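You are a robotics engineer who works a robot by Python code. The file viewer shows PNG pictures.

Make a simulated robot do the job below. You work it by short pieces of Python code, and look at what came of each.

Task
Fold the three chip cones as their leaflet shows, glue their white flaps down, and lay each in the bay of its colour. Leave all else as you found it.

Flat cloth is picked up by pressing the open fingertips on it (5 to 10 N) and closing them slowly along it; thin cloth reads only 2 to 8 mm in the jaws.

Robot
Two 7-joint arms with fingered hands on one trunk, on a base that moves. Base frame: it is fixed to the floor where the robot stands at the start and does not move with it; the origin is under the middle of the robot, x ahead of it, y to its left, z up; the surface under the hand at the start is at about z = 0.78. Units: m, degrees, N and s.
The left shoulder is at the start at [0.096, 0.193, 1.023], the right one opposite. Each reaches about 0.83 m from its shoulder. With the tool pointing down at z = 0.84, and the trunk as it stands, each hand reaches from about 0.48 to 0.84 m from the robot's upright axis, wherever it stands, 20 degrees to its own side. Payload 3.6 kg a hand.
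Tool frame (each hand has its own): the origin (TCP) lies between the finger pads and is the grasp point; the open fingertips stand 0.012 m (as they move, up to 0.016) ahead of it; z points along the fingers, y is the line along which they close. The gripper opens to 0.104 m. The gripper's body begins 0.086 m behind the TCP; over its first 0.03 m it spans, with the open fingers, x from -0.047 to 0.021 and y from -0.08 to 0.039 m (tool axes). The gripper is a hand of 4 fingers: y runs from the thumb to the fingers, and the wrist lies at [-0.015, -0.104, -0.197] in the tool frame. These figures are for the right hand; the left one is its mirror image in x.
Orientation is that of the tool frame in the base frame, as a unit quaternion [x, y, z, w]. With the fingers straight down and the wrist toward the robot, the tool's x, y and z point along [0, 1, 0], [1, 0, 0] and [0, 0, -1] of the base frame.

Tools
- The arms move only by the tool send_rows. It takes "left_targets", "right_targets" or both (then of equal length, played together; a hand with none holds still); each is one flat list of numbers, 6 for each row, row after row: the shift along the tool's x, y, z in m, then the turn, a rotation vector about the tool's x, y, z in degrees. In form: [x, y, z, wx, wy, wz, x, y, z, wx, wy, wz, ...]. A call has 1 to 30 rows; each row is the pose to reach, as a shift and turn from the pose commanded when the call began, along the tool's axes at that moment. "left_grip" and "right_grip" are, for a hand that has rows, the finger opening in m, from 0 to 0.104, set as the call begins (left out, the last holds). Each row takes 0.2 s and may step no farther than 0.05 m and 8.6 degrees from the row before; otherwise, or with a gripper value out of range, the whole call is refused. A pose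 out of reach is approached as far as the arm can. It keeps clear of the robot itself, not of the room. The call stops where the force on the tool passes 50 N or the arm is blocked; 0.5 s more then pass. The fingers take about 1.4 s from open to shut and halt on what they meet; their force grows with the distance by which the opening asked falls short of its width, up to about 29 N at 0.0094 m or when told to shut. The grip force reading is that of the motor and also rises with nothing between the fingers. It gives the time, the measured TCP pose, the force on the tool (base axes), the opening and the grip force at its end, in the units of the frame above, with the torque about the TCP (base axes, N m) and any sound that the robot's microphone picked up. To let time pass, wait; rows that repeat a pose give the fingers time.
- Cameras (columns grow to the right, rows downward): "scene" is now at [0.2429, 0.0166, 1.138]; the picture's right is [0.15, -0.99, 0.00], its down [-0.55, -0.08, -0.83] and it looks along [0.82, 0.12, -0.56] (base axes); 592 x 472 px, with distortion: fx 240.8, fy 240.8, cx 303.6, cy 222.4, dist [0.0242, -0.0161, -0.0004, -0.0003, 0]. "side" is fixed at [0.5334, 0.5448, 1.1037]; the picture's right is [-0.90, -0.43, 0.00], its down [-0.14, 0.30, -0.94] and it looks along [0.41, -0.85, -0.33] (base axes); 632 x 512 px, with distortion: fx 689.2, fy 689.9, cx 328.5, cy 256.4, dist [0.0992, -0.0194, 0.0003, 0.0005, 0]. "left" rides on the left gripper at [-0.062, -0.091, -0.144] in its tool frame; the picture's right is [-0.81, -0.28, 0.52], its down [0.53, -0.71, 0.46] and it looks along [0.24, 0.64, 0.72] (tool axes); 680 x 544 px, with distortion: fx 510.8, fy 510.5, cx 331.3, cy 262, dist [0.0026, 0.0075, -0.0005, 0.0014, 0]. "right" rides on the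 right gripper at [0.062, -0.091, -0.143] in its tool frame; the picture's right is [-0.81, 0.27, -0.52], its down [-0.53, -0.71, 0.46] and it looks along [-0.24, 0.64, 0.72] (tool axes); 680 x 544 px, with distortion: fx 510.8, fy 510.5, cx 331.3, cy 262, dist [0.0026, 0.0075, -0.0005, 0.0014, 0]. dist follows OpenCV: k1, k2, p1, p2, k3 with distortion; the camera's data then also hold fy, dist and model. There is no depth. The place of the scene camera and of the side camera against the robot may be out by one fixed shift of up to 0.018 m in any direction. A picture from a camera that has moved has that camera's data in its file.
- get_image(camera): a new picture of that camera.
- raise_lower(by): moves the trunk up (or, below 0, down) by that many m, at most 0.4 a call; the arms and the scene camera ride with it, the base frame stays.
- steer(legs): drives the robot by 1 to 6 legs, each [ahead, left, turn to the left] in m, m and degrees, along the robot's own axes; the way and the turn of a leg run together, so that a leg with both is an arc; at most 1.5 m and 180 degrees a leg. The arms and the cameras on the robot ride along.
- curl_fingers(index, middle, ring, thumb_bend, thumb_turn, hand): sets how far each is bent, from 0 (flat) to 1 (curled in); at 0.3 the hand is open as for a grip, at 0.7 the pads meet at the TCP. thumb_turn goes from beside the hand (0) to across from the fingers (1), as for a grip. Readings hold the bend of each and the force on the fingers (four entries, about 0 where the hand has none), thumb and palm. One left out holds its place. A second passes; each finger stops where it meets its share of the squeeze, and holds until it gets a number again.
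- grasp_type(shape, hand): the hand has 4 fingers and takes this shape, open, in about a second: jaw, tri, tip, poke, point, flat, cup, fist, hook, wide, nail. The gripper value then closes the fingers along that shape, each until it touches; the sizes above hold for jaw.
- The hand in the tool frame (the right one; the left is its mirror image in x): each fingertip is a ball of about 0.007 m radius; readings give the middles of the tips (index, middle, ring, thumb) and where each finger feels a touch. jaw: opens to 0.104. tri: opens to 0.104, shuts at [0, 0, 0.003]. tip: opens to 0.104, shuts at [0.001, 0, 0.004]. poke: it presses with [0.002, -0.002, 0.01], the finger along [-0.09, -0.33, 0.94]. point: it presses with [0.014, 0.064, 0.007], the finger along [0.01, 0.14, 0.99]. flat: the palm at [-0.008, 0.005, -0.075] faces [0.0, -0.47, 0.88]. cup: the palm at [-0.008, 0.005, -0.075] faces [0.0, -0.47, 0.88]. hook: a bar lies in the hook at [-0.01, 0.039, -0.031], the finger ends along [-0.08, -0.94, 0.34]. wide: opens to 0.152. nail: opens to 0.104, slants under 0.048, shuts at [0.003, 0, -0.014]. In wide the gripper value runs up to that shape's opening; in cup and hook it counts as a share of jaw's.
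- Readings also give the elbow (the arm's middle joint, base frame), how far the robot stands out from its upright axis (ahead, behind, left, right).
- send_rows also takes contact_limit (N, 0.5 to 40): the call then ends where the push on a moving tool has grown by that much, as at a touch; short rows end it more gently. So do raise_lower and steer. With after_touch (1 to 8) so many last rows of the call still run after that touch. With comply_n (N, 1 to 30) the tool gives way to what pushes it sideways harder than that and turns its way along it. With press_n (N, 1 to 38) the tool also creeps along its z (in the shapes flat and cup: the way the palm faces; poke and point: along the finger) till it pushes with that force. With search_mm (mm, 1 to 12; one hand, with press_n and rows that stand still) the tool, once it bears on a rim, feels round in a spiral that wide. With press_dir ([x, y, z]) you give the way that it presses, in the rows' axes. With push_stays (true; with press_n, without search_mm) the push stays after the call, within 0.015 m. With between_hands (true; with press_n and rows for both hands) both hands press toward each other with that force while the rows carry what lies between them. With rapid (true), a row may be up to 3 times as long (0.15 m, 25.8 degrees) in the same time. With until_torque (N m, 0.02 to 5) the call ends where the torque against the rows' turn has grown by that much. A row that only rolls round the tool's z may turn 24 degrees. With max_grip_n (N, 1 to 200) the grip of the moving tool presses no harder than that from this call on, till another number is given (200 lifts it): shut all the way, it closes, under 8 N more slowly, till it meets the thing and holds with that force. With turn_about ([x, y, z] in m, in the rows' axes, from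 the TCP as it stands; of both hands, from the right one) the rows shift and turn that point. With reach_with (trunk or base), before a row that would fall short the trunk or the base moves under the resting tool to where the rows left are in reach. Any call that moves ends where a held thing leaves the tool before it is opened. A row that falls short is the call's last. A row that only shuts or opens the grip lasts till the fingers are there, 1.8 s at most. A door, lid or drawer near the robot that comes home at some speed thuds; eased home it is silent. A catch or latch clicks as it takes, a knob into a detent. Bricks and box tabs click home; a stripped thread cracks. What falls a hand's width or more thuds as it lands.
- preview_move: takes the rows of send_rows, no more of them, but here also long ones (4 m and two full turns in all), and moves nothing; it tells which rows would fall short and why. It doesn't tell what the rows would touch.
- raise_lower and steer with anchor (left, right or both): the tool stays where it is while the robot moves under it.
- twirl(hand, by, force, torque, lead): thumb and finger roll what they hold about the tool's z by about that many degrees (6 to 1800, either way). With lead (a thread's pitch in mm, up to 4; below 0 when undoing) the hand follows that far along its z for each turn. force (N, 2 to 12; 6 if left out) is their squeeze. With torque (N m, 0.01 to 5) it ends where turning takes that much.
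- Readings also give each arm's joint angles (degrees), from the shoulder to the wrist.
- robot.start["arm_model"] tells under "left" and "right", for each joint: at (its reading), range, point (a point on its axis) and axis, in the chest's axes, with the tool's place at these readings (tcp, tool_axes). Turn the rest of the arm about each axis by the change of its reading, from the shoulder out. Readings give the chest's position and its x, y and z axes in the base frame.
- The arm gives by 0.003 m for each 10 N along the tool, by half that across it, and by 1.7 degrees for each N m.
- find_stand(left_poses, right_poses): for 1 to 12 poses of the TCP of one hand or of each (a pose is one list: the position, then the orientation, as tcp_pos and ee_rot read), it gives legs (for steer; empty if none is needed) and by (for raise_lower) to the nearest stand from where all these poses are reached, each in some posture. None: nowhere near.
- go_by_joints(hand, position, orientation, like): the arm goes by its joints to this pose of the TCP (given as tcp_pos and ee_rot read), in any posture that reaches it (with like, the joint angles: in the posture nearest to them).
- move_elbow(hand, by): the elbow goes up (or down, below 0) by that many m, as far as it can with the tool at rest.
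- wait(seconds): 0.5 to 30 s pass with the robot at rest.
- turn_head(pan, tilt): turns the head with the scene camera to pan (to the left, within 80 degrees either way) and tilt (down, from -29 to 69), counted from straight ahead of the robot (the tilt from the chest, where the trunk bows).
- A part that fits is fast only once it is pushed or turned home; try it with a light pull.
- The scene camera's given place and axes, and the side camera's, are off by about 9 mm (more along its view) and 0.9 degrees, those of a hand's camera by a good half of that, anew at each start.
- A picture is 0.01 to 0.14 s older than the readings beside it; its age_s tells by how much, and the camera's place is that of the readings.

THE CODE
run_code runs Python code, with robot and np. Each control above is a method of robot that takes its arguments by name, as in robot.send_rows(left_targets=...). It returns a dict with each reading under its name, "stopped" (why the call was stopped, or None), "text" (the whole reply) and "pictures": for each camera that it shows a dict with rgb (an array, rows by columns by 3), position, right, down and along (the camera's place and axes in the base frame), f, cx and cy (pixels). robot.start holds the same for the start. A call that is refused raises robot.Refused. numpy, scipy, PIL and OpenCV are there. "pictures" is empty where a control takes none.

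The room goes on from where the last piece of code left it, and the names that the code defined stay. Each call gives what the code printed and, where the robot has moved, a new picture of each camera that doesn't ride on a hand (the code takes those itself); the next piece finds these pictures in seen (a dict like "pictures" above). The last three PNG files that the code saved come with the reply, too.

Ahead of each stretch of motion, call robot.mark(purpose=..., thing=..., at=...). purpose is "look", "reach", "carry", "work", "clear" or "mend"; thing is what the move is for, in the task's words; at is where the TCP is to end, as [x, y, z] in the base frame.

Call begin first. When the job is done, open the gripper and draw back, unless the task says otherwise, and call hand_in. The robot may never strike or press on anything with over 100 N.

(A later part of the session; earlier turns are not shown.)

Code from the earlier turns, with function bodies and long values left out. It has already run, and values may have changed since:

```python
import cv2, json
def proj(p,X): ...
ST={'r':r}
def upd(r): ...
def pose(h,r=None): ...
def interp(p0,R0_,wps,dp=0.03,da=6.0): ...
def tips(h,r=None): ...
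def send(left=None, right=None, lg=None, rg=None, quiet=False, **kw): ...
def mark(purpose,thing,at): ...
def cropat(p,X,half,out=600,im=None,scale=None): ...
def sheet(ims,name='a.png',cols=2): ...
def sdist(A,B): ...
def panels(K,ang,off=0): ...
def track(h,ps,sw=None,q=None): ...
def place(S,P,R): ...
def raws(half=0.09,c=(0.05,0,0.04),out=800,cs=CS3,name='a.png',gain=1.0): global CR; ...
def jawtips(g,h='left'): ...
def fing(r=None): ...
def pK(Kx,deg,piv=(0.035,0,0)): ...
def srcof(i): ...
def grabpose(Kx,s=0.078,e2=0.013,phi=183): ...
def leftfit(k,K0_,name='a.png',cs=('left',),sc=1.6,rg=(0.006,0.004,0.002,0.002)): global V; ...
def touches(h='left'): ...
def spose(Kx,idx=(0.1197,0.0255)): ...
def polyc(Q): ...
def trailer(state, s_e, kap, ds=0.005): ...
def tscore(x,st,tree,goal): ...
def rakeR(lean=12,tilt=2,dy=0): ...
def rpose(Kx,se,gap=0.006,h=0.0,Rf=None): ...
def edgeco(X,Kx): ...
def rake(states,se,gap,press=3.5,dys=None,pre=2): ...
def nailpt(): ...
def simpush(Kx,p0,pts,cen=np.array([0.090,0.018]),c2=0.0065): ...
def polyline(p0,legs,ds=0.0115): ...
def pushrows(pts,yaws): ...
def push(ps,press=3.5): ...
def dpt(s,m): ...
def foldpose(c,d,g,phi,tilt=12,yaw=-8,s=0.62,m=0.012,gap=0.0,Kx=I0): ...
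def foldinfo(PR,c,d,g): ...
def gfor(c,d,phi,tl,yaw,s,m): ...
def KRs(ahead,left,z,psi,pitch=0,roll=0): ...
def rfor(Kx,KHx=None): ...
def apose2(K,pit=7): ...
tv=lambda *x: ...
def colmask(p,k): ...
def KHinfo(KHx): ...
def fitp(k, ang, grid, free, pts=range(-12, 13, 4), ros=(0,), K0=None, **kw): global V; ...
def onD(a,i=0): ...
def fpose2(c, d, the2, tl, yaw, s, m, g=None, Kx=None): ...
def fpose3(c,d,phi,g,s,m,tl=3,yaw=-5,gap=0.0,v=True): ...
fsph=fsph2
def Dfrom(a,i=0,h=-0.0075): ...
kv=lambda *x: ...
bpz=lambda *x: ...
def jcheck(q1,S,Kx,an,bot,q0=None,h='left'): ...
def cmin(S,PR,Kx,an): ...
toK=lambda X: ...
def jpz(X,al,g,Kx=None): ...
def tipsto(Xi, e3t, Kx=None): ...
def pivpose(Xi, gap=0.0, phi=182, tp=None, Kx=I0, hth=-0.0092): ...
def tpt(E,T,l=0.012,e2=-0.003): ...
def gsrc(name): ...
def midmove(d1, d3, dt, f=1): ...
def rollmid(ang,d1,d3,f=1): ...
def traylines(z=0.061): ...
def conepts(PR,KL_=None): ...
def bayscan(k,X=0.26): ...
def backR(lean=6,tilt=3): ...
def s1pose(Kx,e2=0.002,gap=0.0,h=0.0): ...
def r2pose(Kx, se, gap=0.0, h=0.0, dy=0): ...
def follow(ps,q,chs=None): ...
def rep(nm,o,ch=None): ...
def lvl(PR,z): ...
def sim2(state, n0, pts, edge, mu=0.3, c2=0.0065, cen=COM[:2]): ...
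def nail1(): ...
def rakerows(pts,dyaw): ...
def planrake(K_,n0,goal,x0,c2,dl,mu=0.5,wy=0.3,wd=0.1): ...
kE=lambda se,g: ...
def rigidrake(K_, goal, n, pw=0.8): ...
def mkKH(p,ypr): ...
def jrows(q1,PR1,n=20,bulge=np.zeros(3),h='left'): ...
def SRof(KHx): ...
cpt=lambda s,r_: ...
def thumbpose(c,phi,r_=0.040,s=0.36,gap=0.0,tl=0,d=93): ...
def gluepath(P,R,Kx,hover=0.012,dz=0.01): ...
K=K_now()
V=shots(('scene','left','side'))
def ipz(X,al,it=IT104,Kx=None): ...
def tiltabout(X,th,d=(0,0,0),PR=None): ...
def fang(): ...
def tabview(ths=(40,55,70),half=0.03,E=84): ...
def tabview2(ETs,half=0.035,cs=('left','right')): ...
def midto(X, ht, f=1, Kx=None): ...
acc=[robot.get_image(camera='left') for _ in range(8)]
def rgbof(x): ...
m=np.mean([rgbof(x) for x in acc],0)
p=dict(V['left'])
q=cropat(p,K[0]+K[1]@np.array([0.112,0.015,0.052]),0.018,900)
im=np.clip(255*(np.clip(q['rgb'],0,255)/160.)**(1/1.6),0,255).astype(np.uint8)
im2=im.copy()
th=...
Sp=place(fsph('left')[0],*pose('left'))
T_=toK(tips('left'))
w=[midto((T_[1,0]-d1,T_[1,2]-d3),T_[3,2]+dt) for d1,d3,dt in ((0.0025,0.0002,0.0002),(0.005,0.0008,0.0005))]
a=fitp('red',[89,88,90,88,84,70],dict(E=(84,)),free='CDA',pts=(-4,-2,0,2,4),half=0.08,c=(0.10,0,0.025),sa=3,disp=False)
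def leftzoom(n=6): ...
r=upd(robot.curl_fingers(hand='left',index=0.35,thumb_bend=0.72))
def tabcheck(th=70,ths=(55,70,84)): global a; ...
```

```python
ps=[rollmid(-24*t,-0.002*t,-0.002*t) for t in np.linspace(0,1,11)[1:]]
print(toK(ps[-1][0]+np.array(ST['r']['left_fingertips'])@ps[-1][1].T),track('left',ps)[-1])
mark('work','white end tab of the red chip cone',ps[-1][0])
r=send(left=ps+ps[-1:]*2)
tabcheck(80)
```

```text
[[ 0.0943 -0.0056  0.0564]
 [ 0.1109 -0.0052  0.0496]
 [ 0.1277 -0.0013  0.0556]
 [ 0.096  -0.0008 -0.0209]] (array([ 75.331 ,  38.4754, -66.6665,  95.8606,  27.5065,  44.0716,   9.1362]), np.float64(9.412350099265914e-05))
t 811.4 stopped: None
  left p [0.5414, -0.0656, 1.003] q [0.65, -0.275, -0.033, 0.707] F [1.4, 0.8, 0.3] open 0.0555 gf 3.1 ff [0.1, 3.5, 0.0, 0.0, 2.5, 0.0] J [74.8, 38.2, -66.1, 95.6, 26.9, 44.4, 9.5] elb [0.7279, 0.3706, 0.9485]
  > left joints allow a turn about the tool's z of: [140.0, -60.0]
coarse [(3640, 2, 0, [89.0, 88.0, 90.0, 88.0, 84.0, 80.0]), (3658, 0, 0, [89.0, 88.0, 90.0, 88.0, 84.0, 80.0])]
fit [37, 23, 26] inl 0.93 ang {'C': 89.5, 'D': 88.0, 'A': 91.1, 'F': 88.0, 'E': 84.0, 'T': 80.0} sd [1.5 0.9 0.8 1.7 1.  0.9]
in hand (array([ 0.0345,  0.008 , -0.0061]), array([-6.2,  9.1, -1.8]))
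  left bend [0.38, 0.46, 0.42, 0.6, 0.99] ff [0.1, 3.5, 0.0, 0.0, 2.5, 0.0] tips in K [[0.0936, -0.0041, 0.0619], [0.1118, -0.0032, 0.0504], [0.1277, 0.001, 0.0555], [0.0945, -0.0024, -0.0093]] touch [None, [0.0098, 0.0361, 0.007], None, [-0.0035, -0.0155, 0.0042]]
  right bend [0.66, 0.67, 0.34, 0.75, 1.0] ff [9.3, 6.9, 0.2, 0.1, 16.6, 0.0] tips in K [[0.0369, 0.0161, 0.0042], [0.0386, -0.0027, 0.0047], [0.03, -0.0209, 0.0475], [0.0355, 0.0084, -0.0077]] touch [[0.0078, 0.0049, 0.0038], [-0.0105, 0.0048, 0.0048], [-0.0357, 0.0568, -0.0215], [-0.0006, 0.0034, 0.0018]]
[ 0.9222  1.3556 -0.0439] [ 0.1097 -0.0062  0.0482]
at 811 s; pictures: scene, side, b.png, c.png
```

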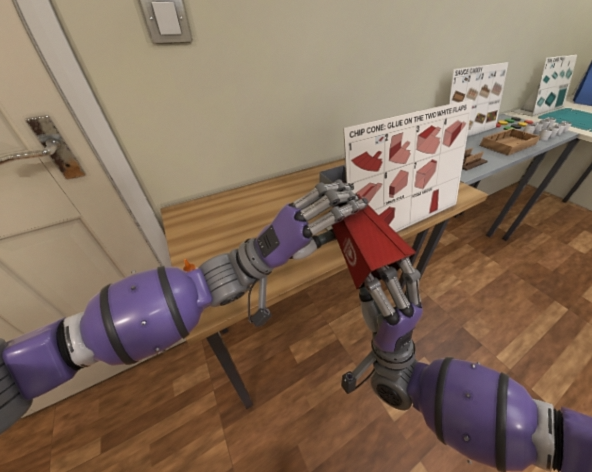

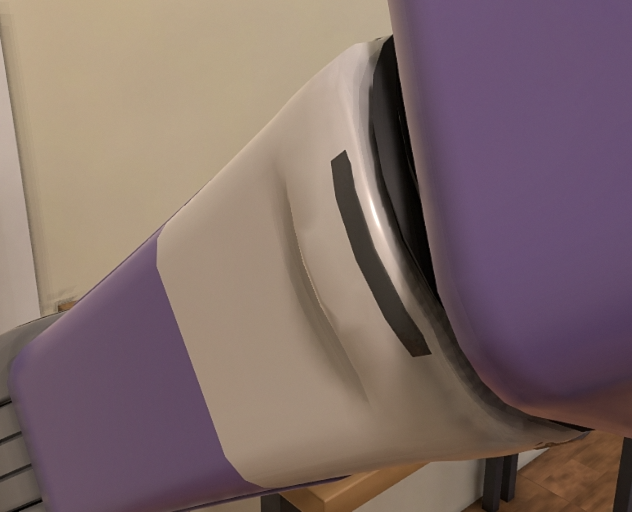

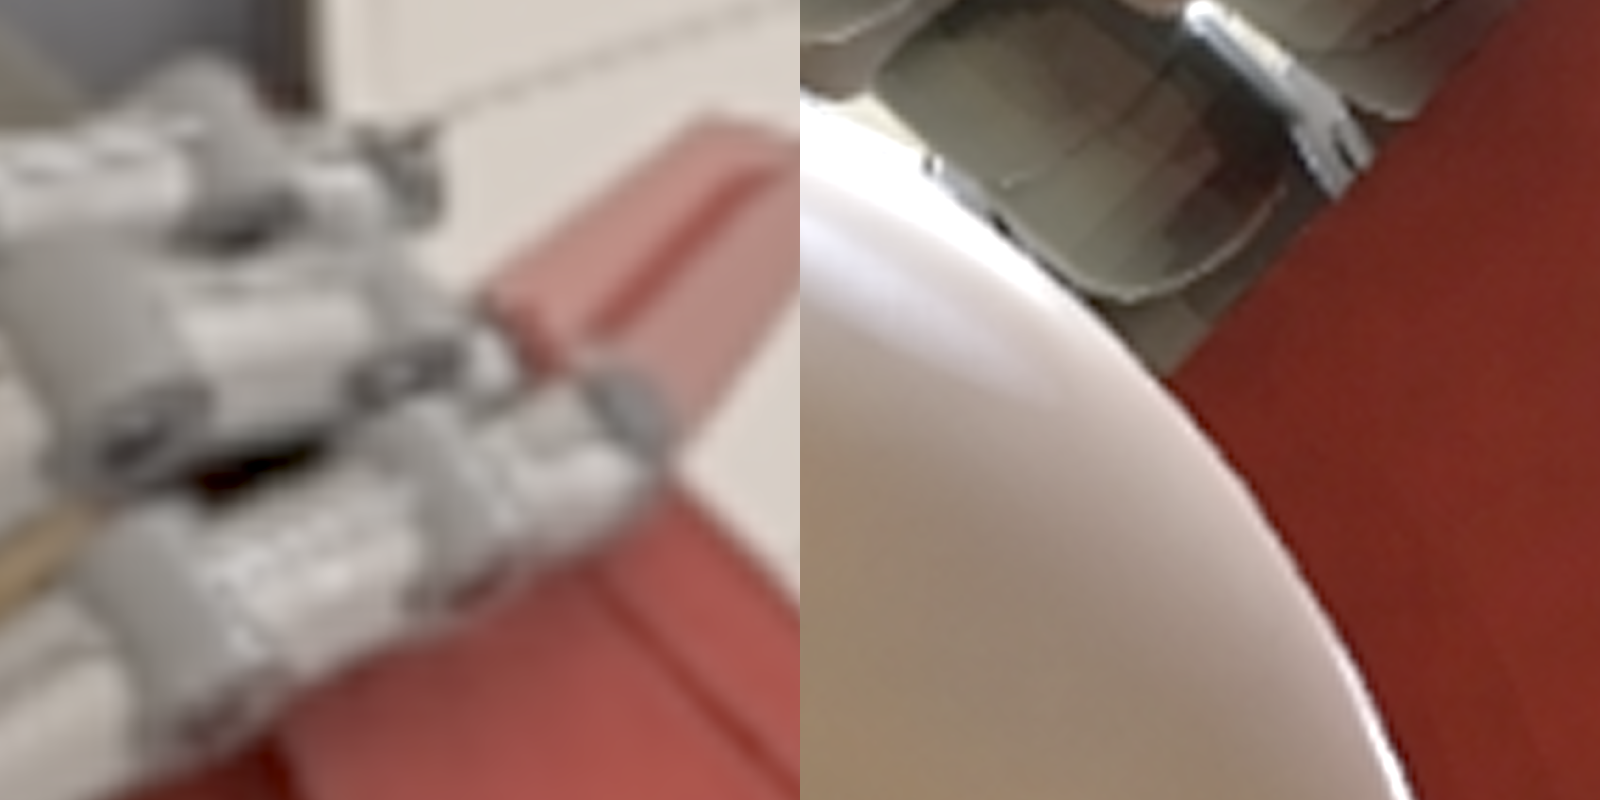

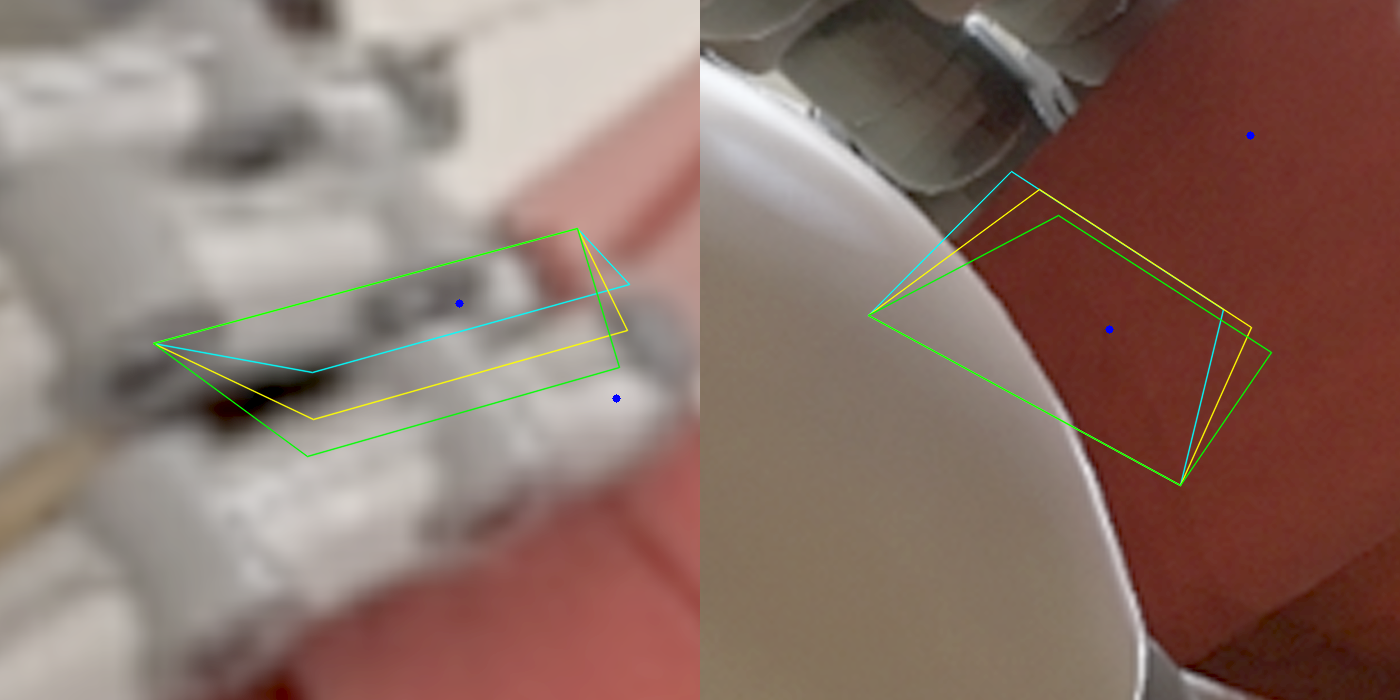

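```python
mark('work','white end tab of the red chip cone',pose('left')[0])
P,R=pose('left'); r=send(left=[(P+kv(0,0,-0.001),R)],max_grip_n=15,quiet=True)
r=upd(robot.curl_fingers(hand='left',index=0.12,thumb_bend=0.84)); print(r['time_s'],r['stopped'])
tabcheck(84)
```

```text
813.1 None
coarse [(3757, 0, 0, [89.0, 88.0, 90.0, 88.0, 84.0, 84.0]), (3849, -2, 0, [89.0, 88.0, 90.0, 88.0, 84.0, 84.0])]
fit [37, 25, 25] inl 0.96 ang {'C': 88.1, 'D': 89.6, 'A': 92.3, 'F': 88.0, 'E': 84.0, 'T': 84.0} sd [1.  0.7 0.6 1.  1.1 0.9]
in hand (array([ 0.0328,  0.007 , -0.0062]), array([-6.4,  7.8, -0.2]))
  left bend [0.17, 0.45, 0.42, 0.66, 1.0] ff [0.1, 5.8, 0.0, 0.0, 6.7, 0.1] tips in K [[0.0937, 0.0077, 0.087], [0.1108, -0.0014, 0.0483], [0.1279, 0.0029, 0.0519], [0.0947, -0.004, -0.0078]] touch [None, [0.0102, 0.0386, 0.0058], None, [-0.004, -0.0125, 0.0044]]
  right bend [0.66, 0.67, 0.34, 0.75, 1.0] ff [9.6, 7.5, 0.8, 0.0, 16.0, 0.1] tips in K [[0.0354, 0.0154, 0.0038], [0.0373, -0.0033, 0.0048], [0.0298, -0.0203, 0.0483], [0.0338, 0.0073, -0.0078]] touch [[0.0085, 0.0046, 0.0036], [-0.0113, 0.0051, 0.0048], [-0.0346, 0.0568, -0.0217], [-0.0007, 0.0044, 0.0019]]
[ 1.3623  1.4071 -0.4176] [ 0.1103 -0.0034  0.0477]
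at 813 s; pictures: scene, side, b.png, c.png
```

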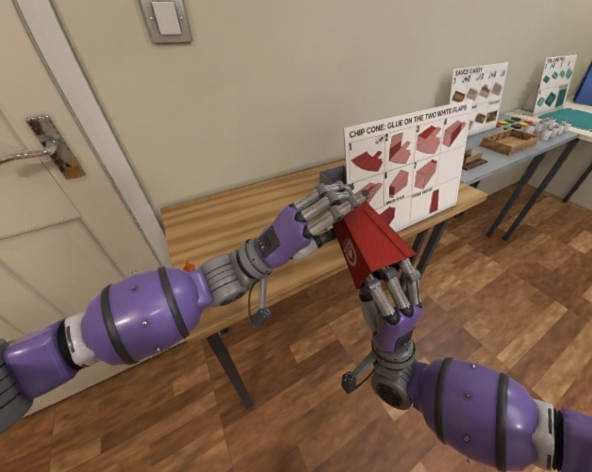

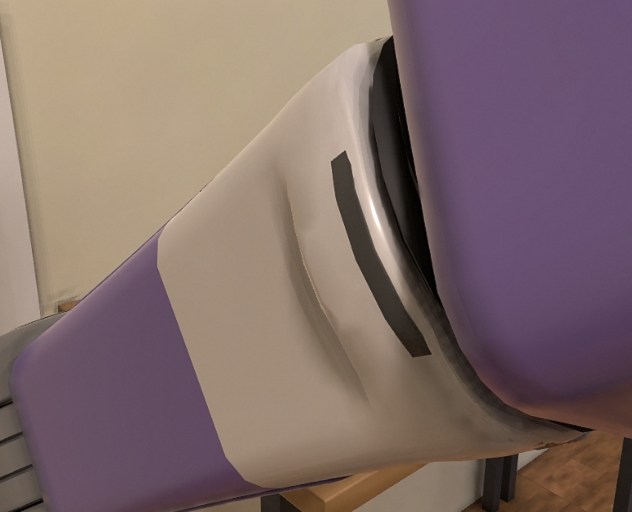

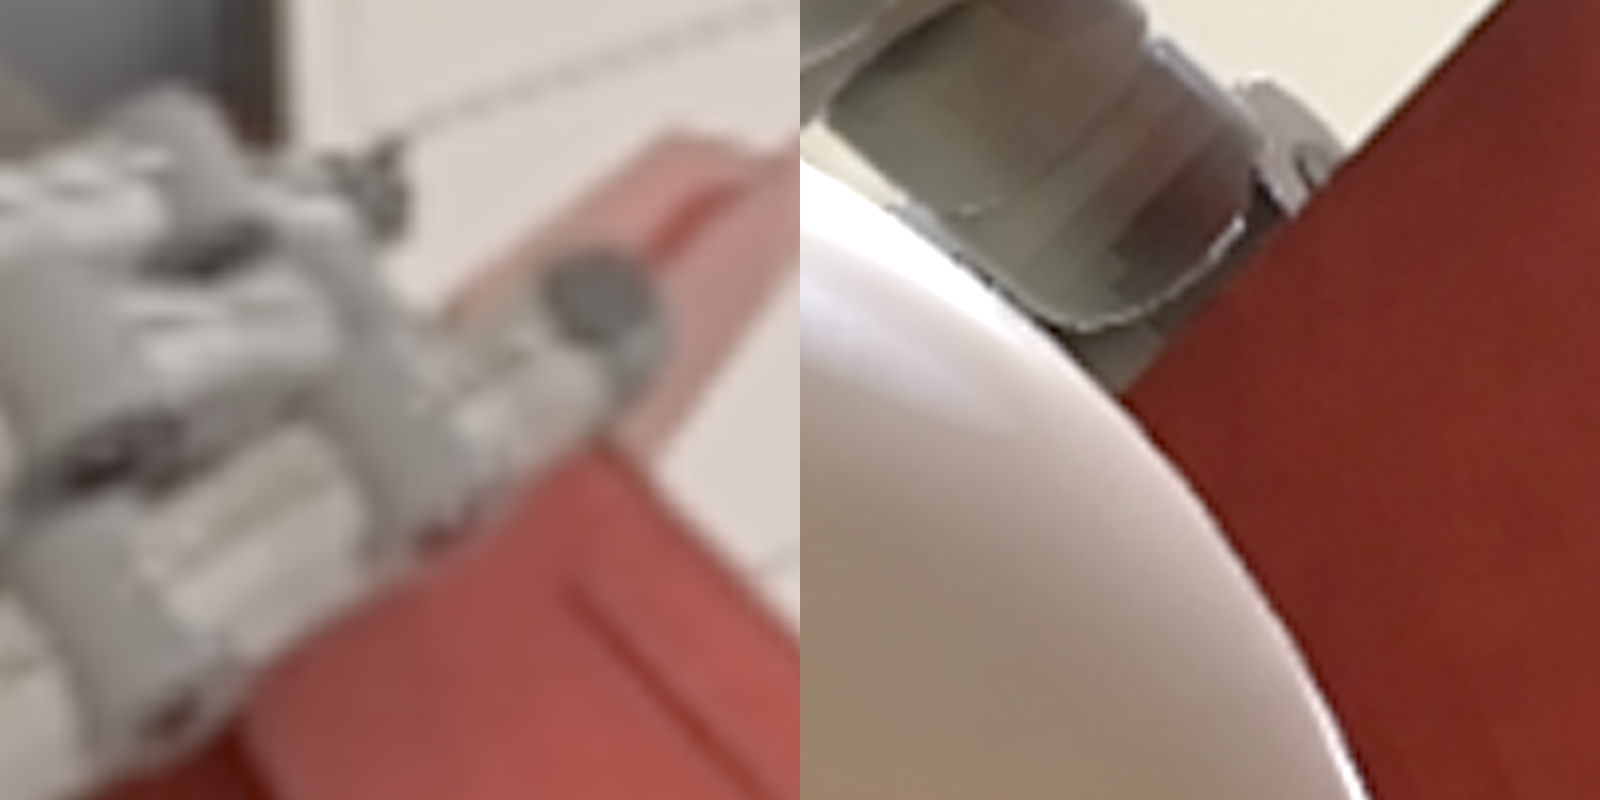

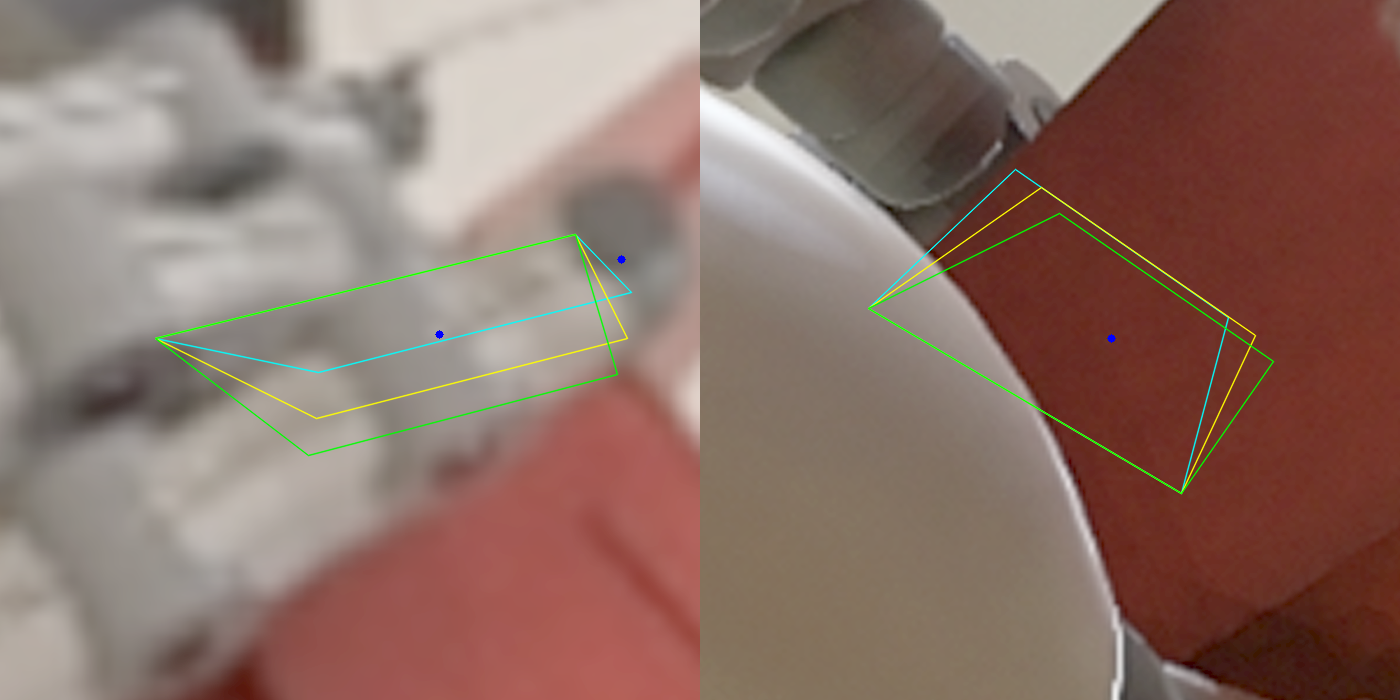

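```python
mark('work','white end tab of the red chip cone',pose('left')[0])
r=upd(robot.wait(seconds=6)); fing()
if r['left_finger forces'][1]>3.5:
    r=upd(robot.wait(seconds=30)); fing()
print(gsrc('grabpose')); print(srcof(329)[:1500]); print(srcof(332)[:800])
```

```text
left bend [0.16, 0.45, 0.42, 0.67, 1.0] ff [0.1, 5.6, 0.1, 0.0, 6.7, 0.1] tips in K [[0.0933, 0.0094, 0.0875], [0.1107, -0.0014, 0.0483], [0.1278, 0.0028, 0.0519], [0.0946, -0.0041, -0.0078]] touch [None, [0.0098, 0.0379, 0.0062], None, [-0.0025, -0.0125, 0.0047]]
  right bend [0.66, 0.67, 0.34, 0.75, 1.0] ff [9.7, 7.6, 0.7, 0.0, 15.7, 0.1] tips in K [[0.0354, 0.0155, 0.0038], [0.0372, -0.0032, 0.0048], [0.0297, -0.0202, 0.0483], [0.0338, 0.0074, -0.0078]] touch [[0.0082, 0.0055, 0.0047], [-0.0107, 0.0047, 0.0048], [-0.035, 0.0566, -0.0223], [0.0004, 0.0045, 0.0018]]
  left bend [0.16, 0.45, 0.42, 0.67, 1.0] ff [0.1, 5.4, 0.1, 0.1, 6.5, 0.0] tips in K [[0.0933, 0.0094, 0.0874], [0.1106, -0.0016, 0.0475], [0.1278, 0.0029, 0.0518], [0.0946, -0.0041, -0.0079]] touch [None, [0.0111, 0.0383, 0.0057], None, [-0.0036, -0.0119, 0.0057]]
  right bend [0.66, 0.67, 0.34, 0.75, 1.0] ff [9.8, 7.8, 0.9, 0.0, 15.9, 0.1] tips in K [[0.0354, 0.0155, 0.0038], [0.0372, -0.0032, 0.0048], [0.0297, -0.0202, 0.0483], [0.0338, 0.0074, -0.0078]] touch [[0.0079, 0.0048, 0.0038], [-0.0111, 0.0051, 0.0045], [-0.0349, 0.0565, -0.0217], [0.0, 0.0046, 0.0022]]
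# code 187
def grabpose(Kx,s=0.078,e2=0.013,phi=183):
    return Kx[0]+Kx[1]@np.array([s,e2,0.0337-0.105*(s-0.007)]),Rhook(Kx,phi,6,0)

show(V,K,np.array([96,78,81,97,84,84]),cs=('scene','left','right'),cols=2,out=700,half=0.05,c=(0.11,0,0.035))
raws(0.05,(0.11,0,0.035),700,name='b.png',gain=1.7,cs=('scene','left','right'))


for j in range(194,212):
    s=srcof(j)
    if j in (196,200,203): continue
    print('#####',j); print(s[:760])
at 849 s; pictures: scene, side
```

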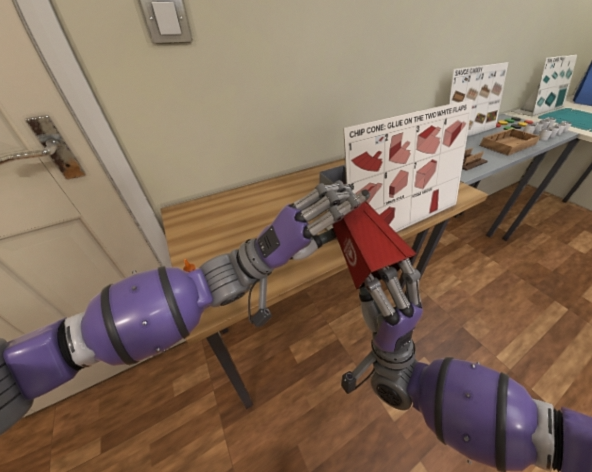

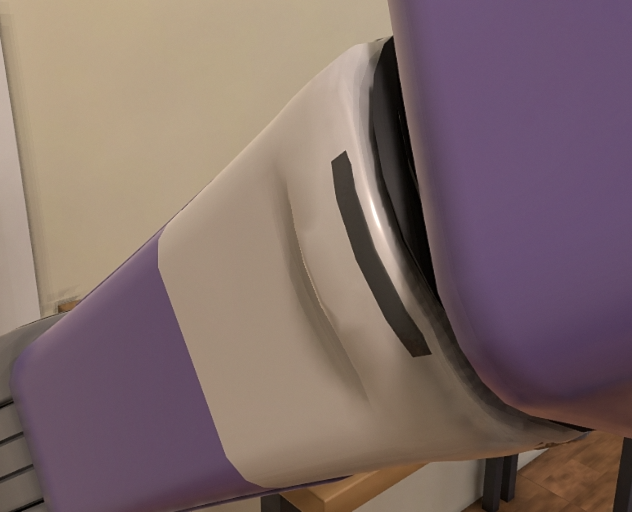

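```python
P,R=pose('left'); Kp=pK(K,6); GP=grabpose(Kp,e2=0.011); e3=K[1][:,2]; AF_=np.array([89,89,90,88,84,84.])
print(toK(P),toK(GP[0]))
w=[(P,R),(P+0.001*e3,R),(P+0.001*e3,R)]+interp(P+0.001*e3,R,[GP],0.007,3)
S85=fsph('left',jawtips(0.085))[0]; Sr=place(fsph('right')[0],*pose('right'))
print(len(w),track('left',w)[-1],[cmin(S85,x,Kp,AF_)[2] for x in w],[cmin(S85,x,K,AF_)[2] for x in w],min(sdist(place(S85,*x),Sr) for x in w))
mark('reach','red chip cone',GP[0])
r=send(left=w,lg=0.085)
if r['stopped']: r=send(left=w[3:],quiet=True); print(r['stopped'])
a=fitp('red',AF_,dict(E=(84,)),K0=Kp,pts=(-4,-2,0,2,4),half=0.10,c=(0.09,0,0.03),free='CDAE',sa=3); fing()
leftzoom(); tabview((55,70,84))
```

```text
[0.0975 0.0015 0.0097] [0.0805 0.011  0.0216]
7 (array([ 71.3029,  41.3542, -64.0952, 104.8587,  32.917 ,  35.4685,  10.2736]), np.float64(2.7745720577371578e-06)) [0.006, 0.007, 0.007, 0.01, 0.012, 0.014, 0.014] [0.003, 0.004, 0.004, 0.006, 0.008, 0.009, 0.011] 0.02547034080337119
t 851.8 stopped: None
  left p [0.5263, -0.047, 1.0061] q [0.692, -0.241, -0.087, 0.675] F [0.2, -0.9, 0.0] open 0.0896 gf 0.0 ff [0.0, 0.1, 0.0, 0.0, 0.0, 0.0] J [70.7, 41.4, -63.6, 105.5, 32.7, 34.9, 10.1] elb [0.7346, 0.3969, 0.9421]
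  > left joints allow a turn about the tool's z of: [210.0, -60.0]
coarse [(3990, 2, 0, [89.0, 89.0, 90.0, 88.0, 84.0, 84.0]), (4088, 0, 0, [89.0, 89.0, 90.0, 88.0, 84.0, 84.0])]
fit [32, 25, 24] inl 0.97 ang {'C': 88.1, 'D': 88.4, 'A': 91.3, 'F': 88.0, 'E': 86.4, 'T': 84.0} sd [0.6 0.4 0.3 0.6 0.9 0.7 1.2]
in hand (array([ 0.0352,  0.0085, -0.0056]), array([-4.7, 16.5, -2.2]))
  left bend [0.32, 0.37, 0.37, 0.36, 0.98] ff [0.0, 0.1, 0.0, 0.0, 0.0, 0.0] tips in K [[0.0726, 0.0017, 0.0862], [0.0898, 0.0015, 0.0792], [0.1069, 0.0051, 0.0783], [0.0733, 0.0122, -0.0207]] touch None
  right bend [0.66, 0.67, 0.34, 0.75, 1.0] ff [9.2, 6.8, 0.1, 0.0, 16.2, 0.0] tips in K [[0.0364, 0.0164, 0.005], [0.0376, -0.0024, 0.0054], [0.0231, -0.0208, 0.0465], [0.0364, 0.0089, -0.007]] touch [[0.0083, 0.0059, 0.0038], [-0.0113, 0.0044, 0.0039], None, [-0.0005, 0.0041, 0.0019]]
at 852 s; pictures: scene, side, a.png, b.png, c.png
```

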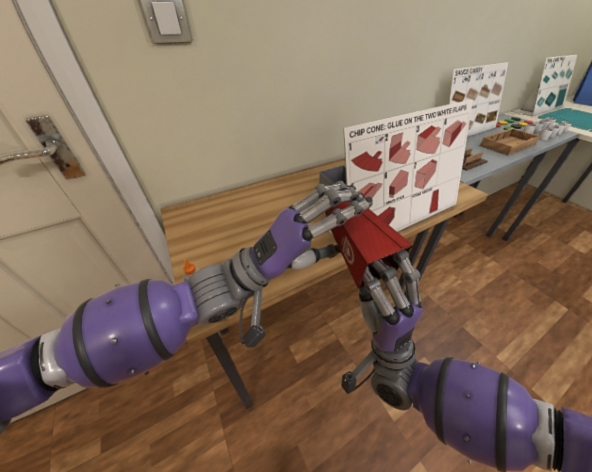

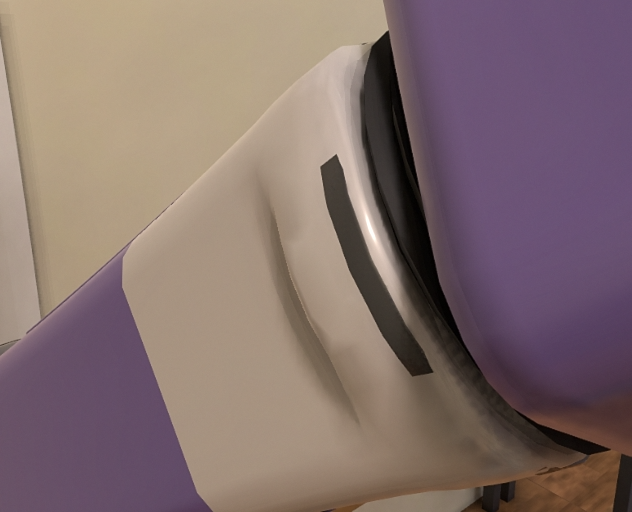

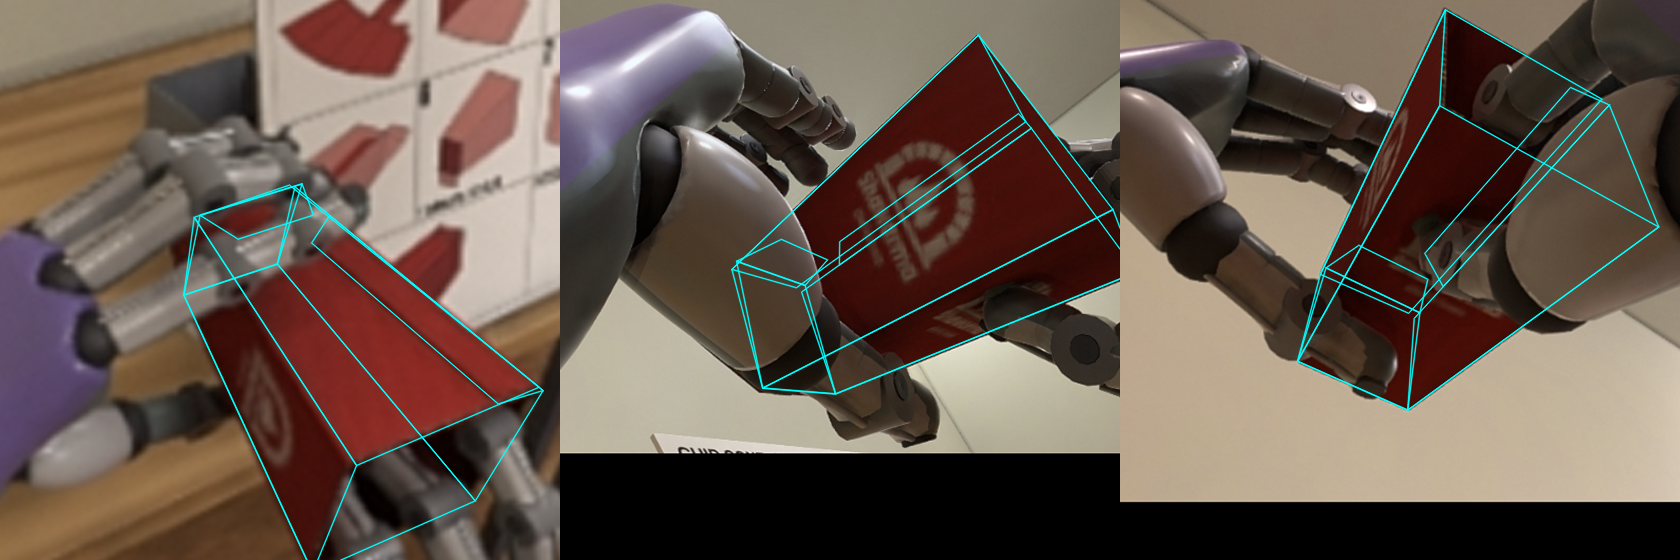

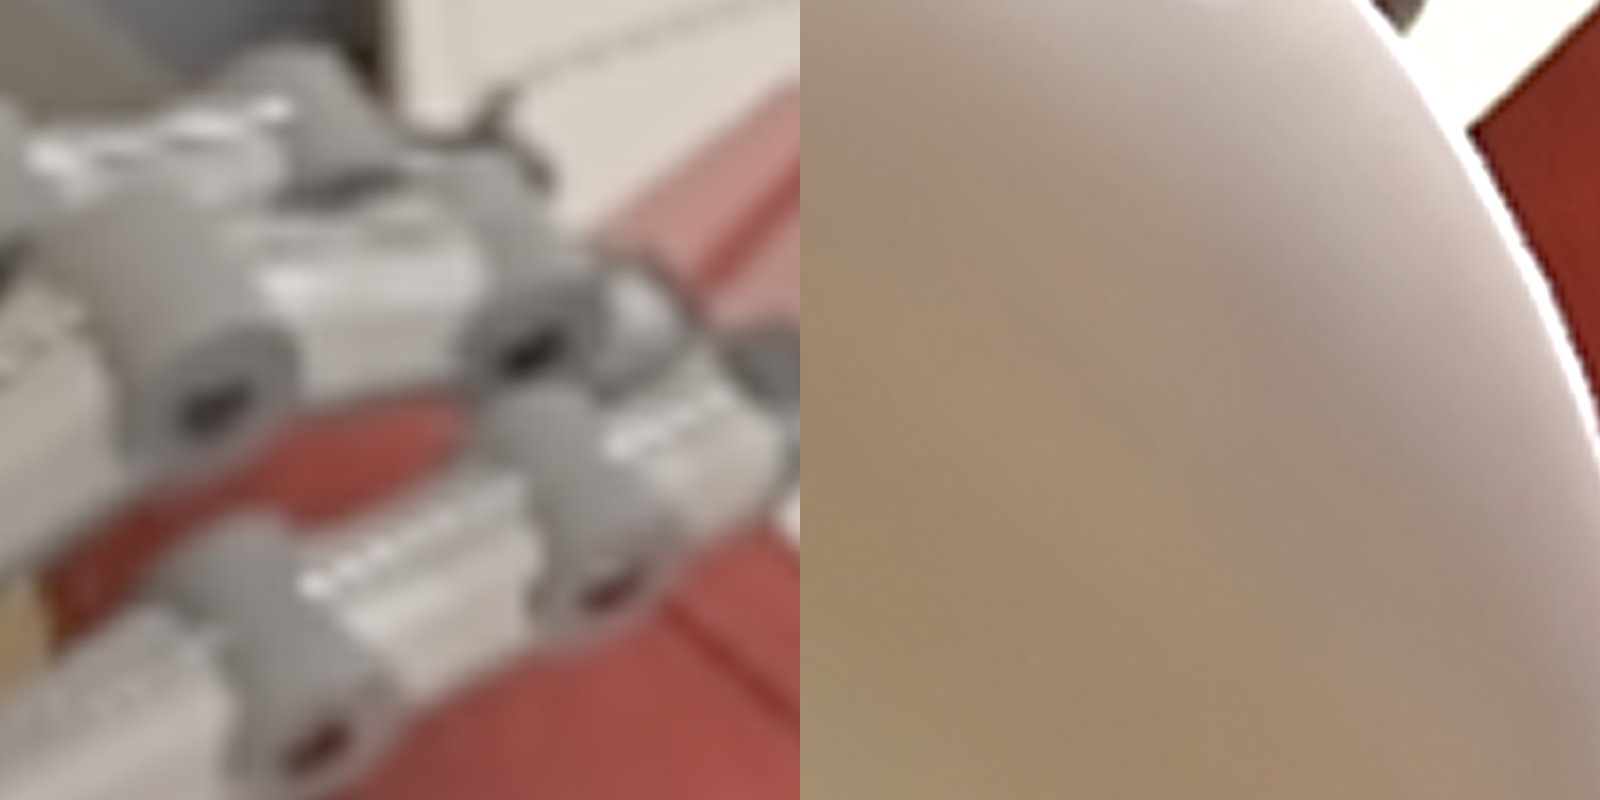

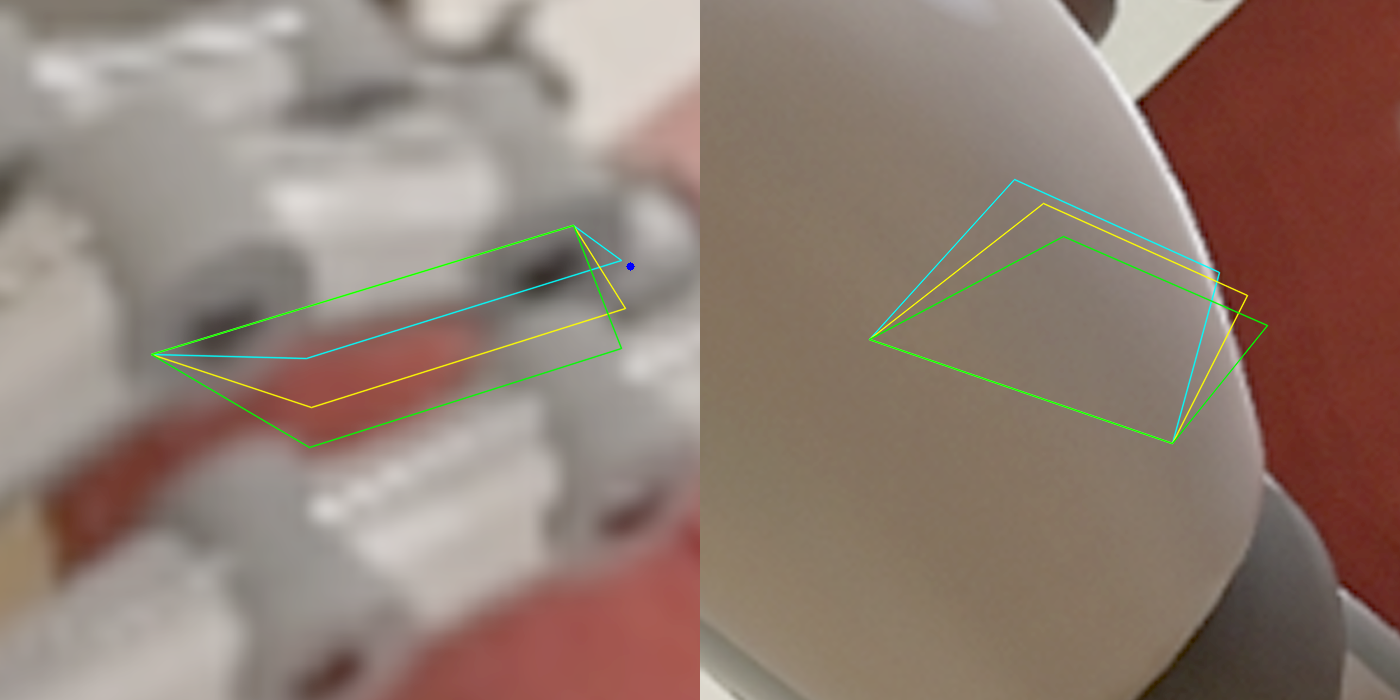

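```python
tabview2([(84,84),(70,55)],half=0.045,cs=('right','left')); raws(0.045,(0.12,0.005,0.03),800,cs=('right','left'),name='b.png',gain=2.0)
```

```text
at 852 s; pictures: c.png, b.png
```

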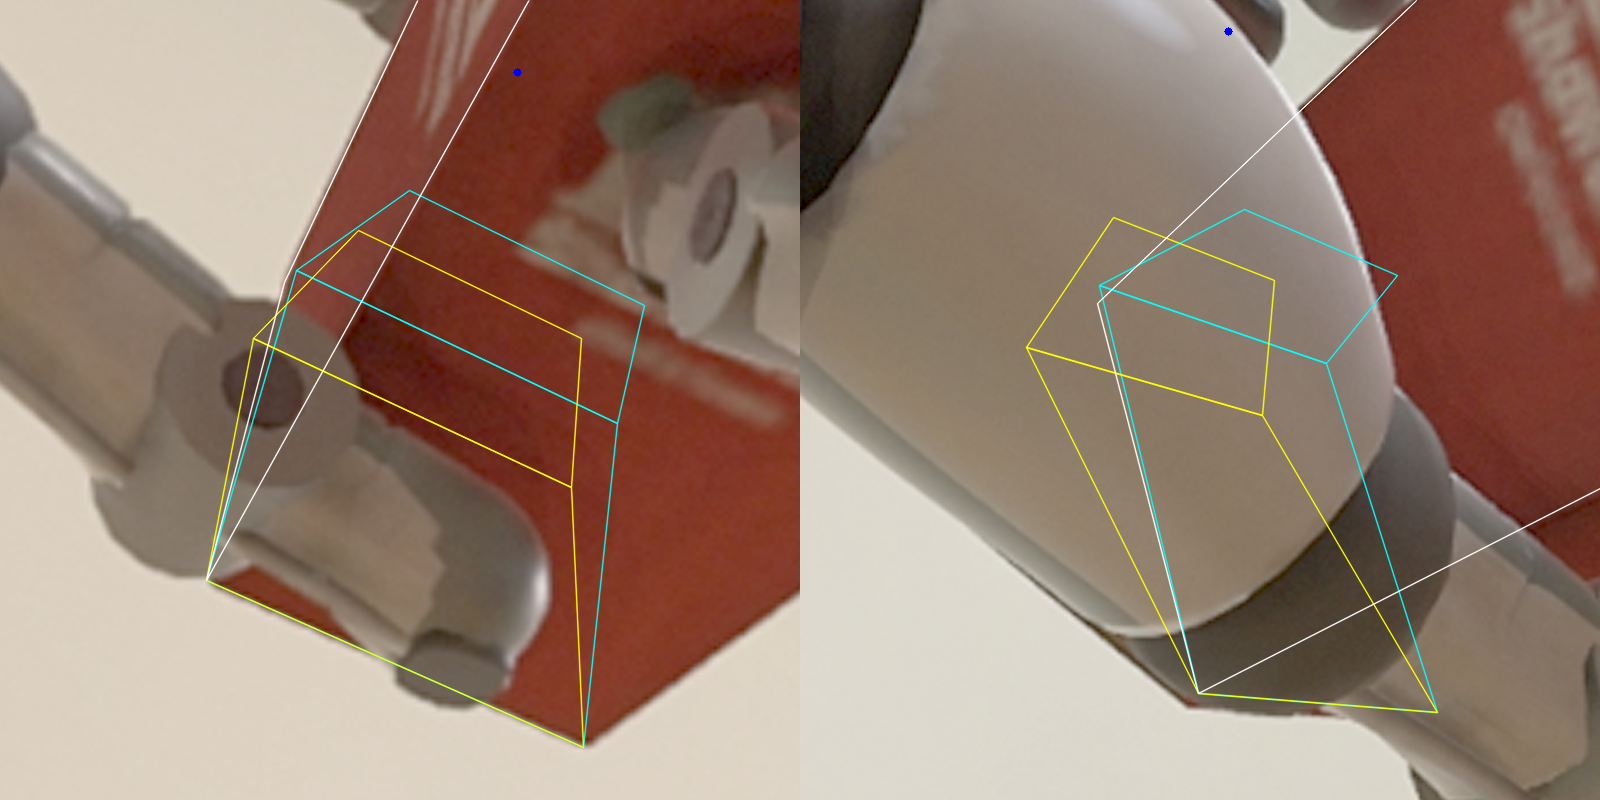

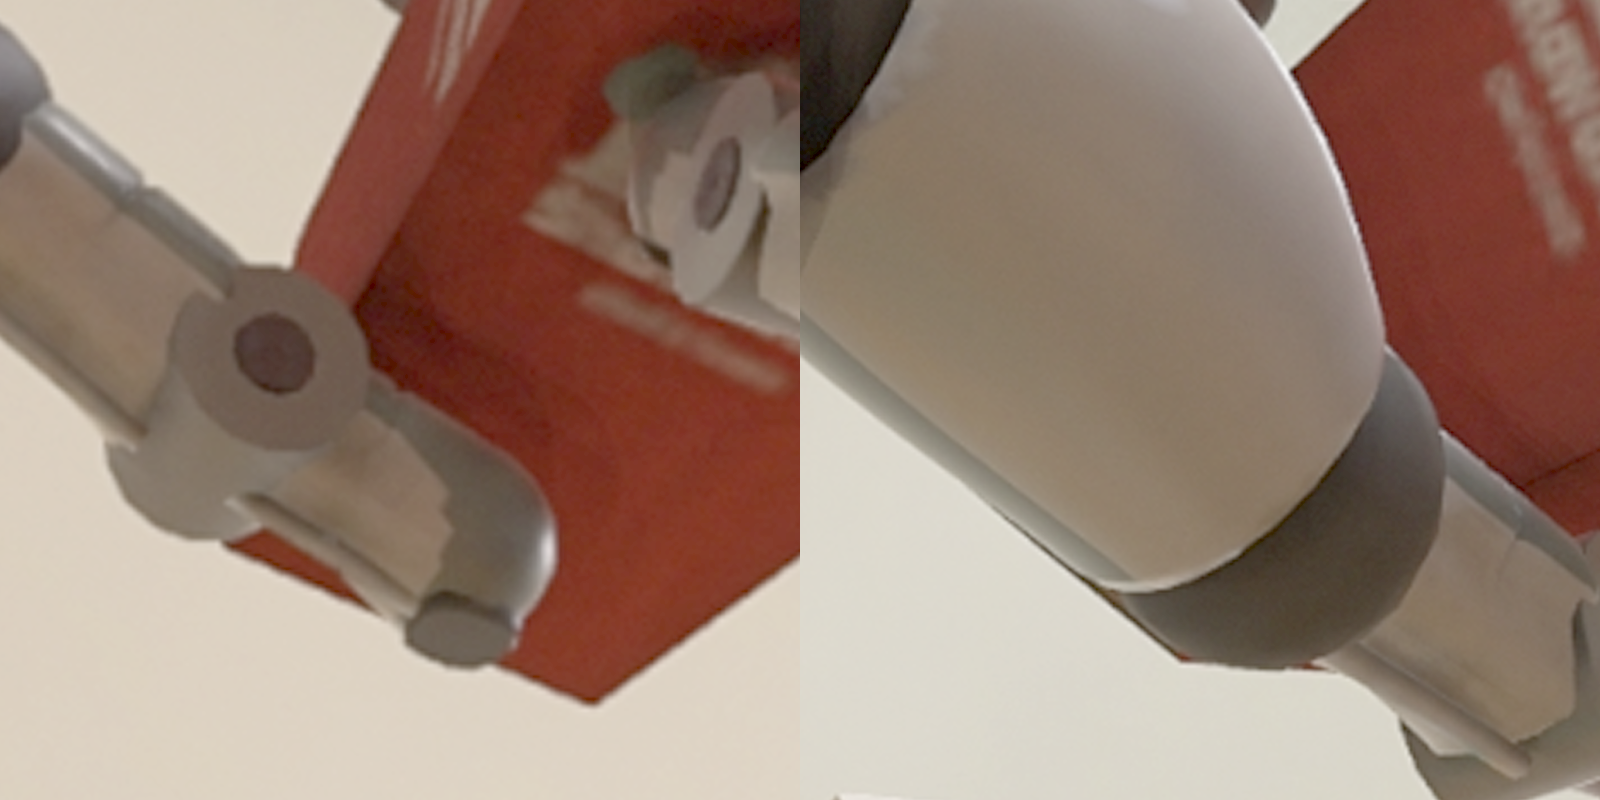

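```python
tabview2([(60,50),(50,50),(40,50)],half=0.06,cs=('scene','left')); raws(0.06,(0.12,0.005,0.035),800,cs=('scene','left'),name='b.png',gain=1.8)
```

```text
at 852 s; pictures: c.png, b.png
```

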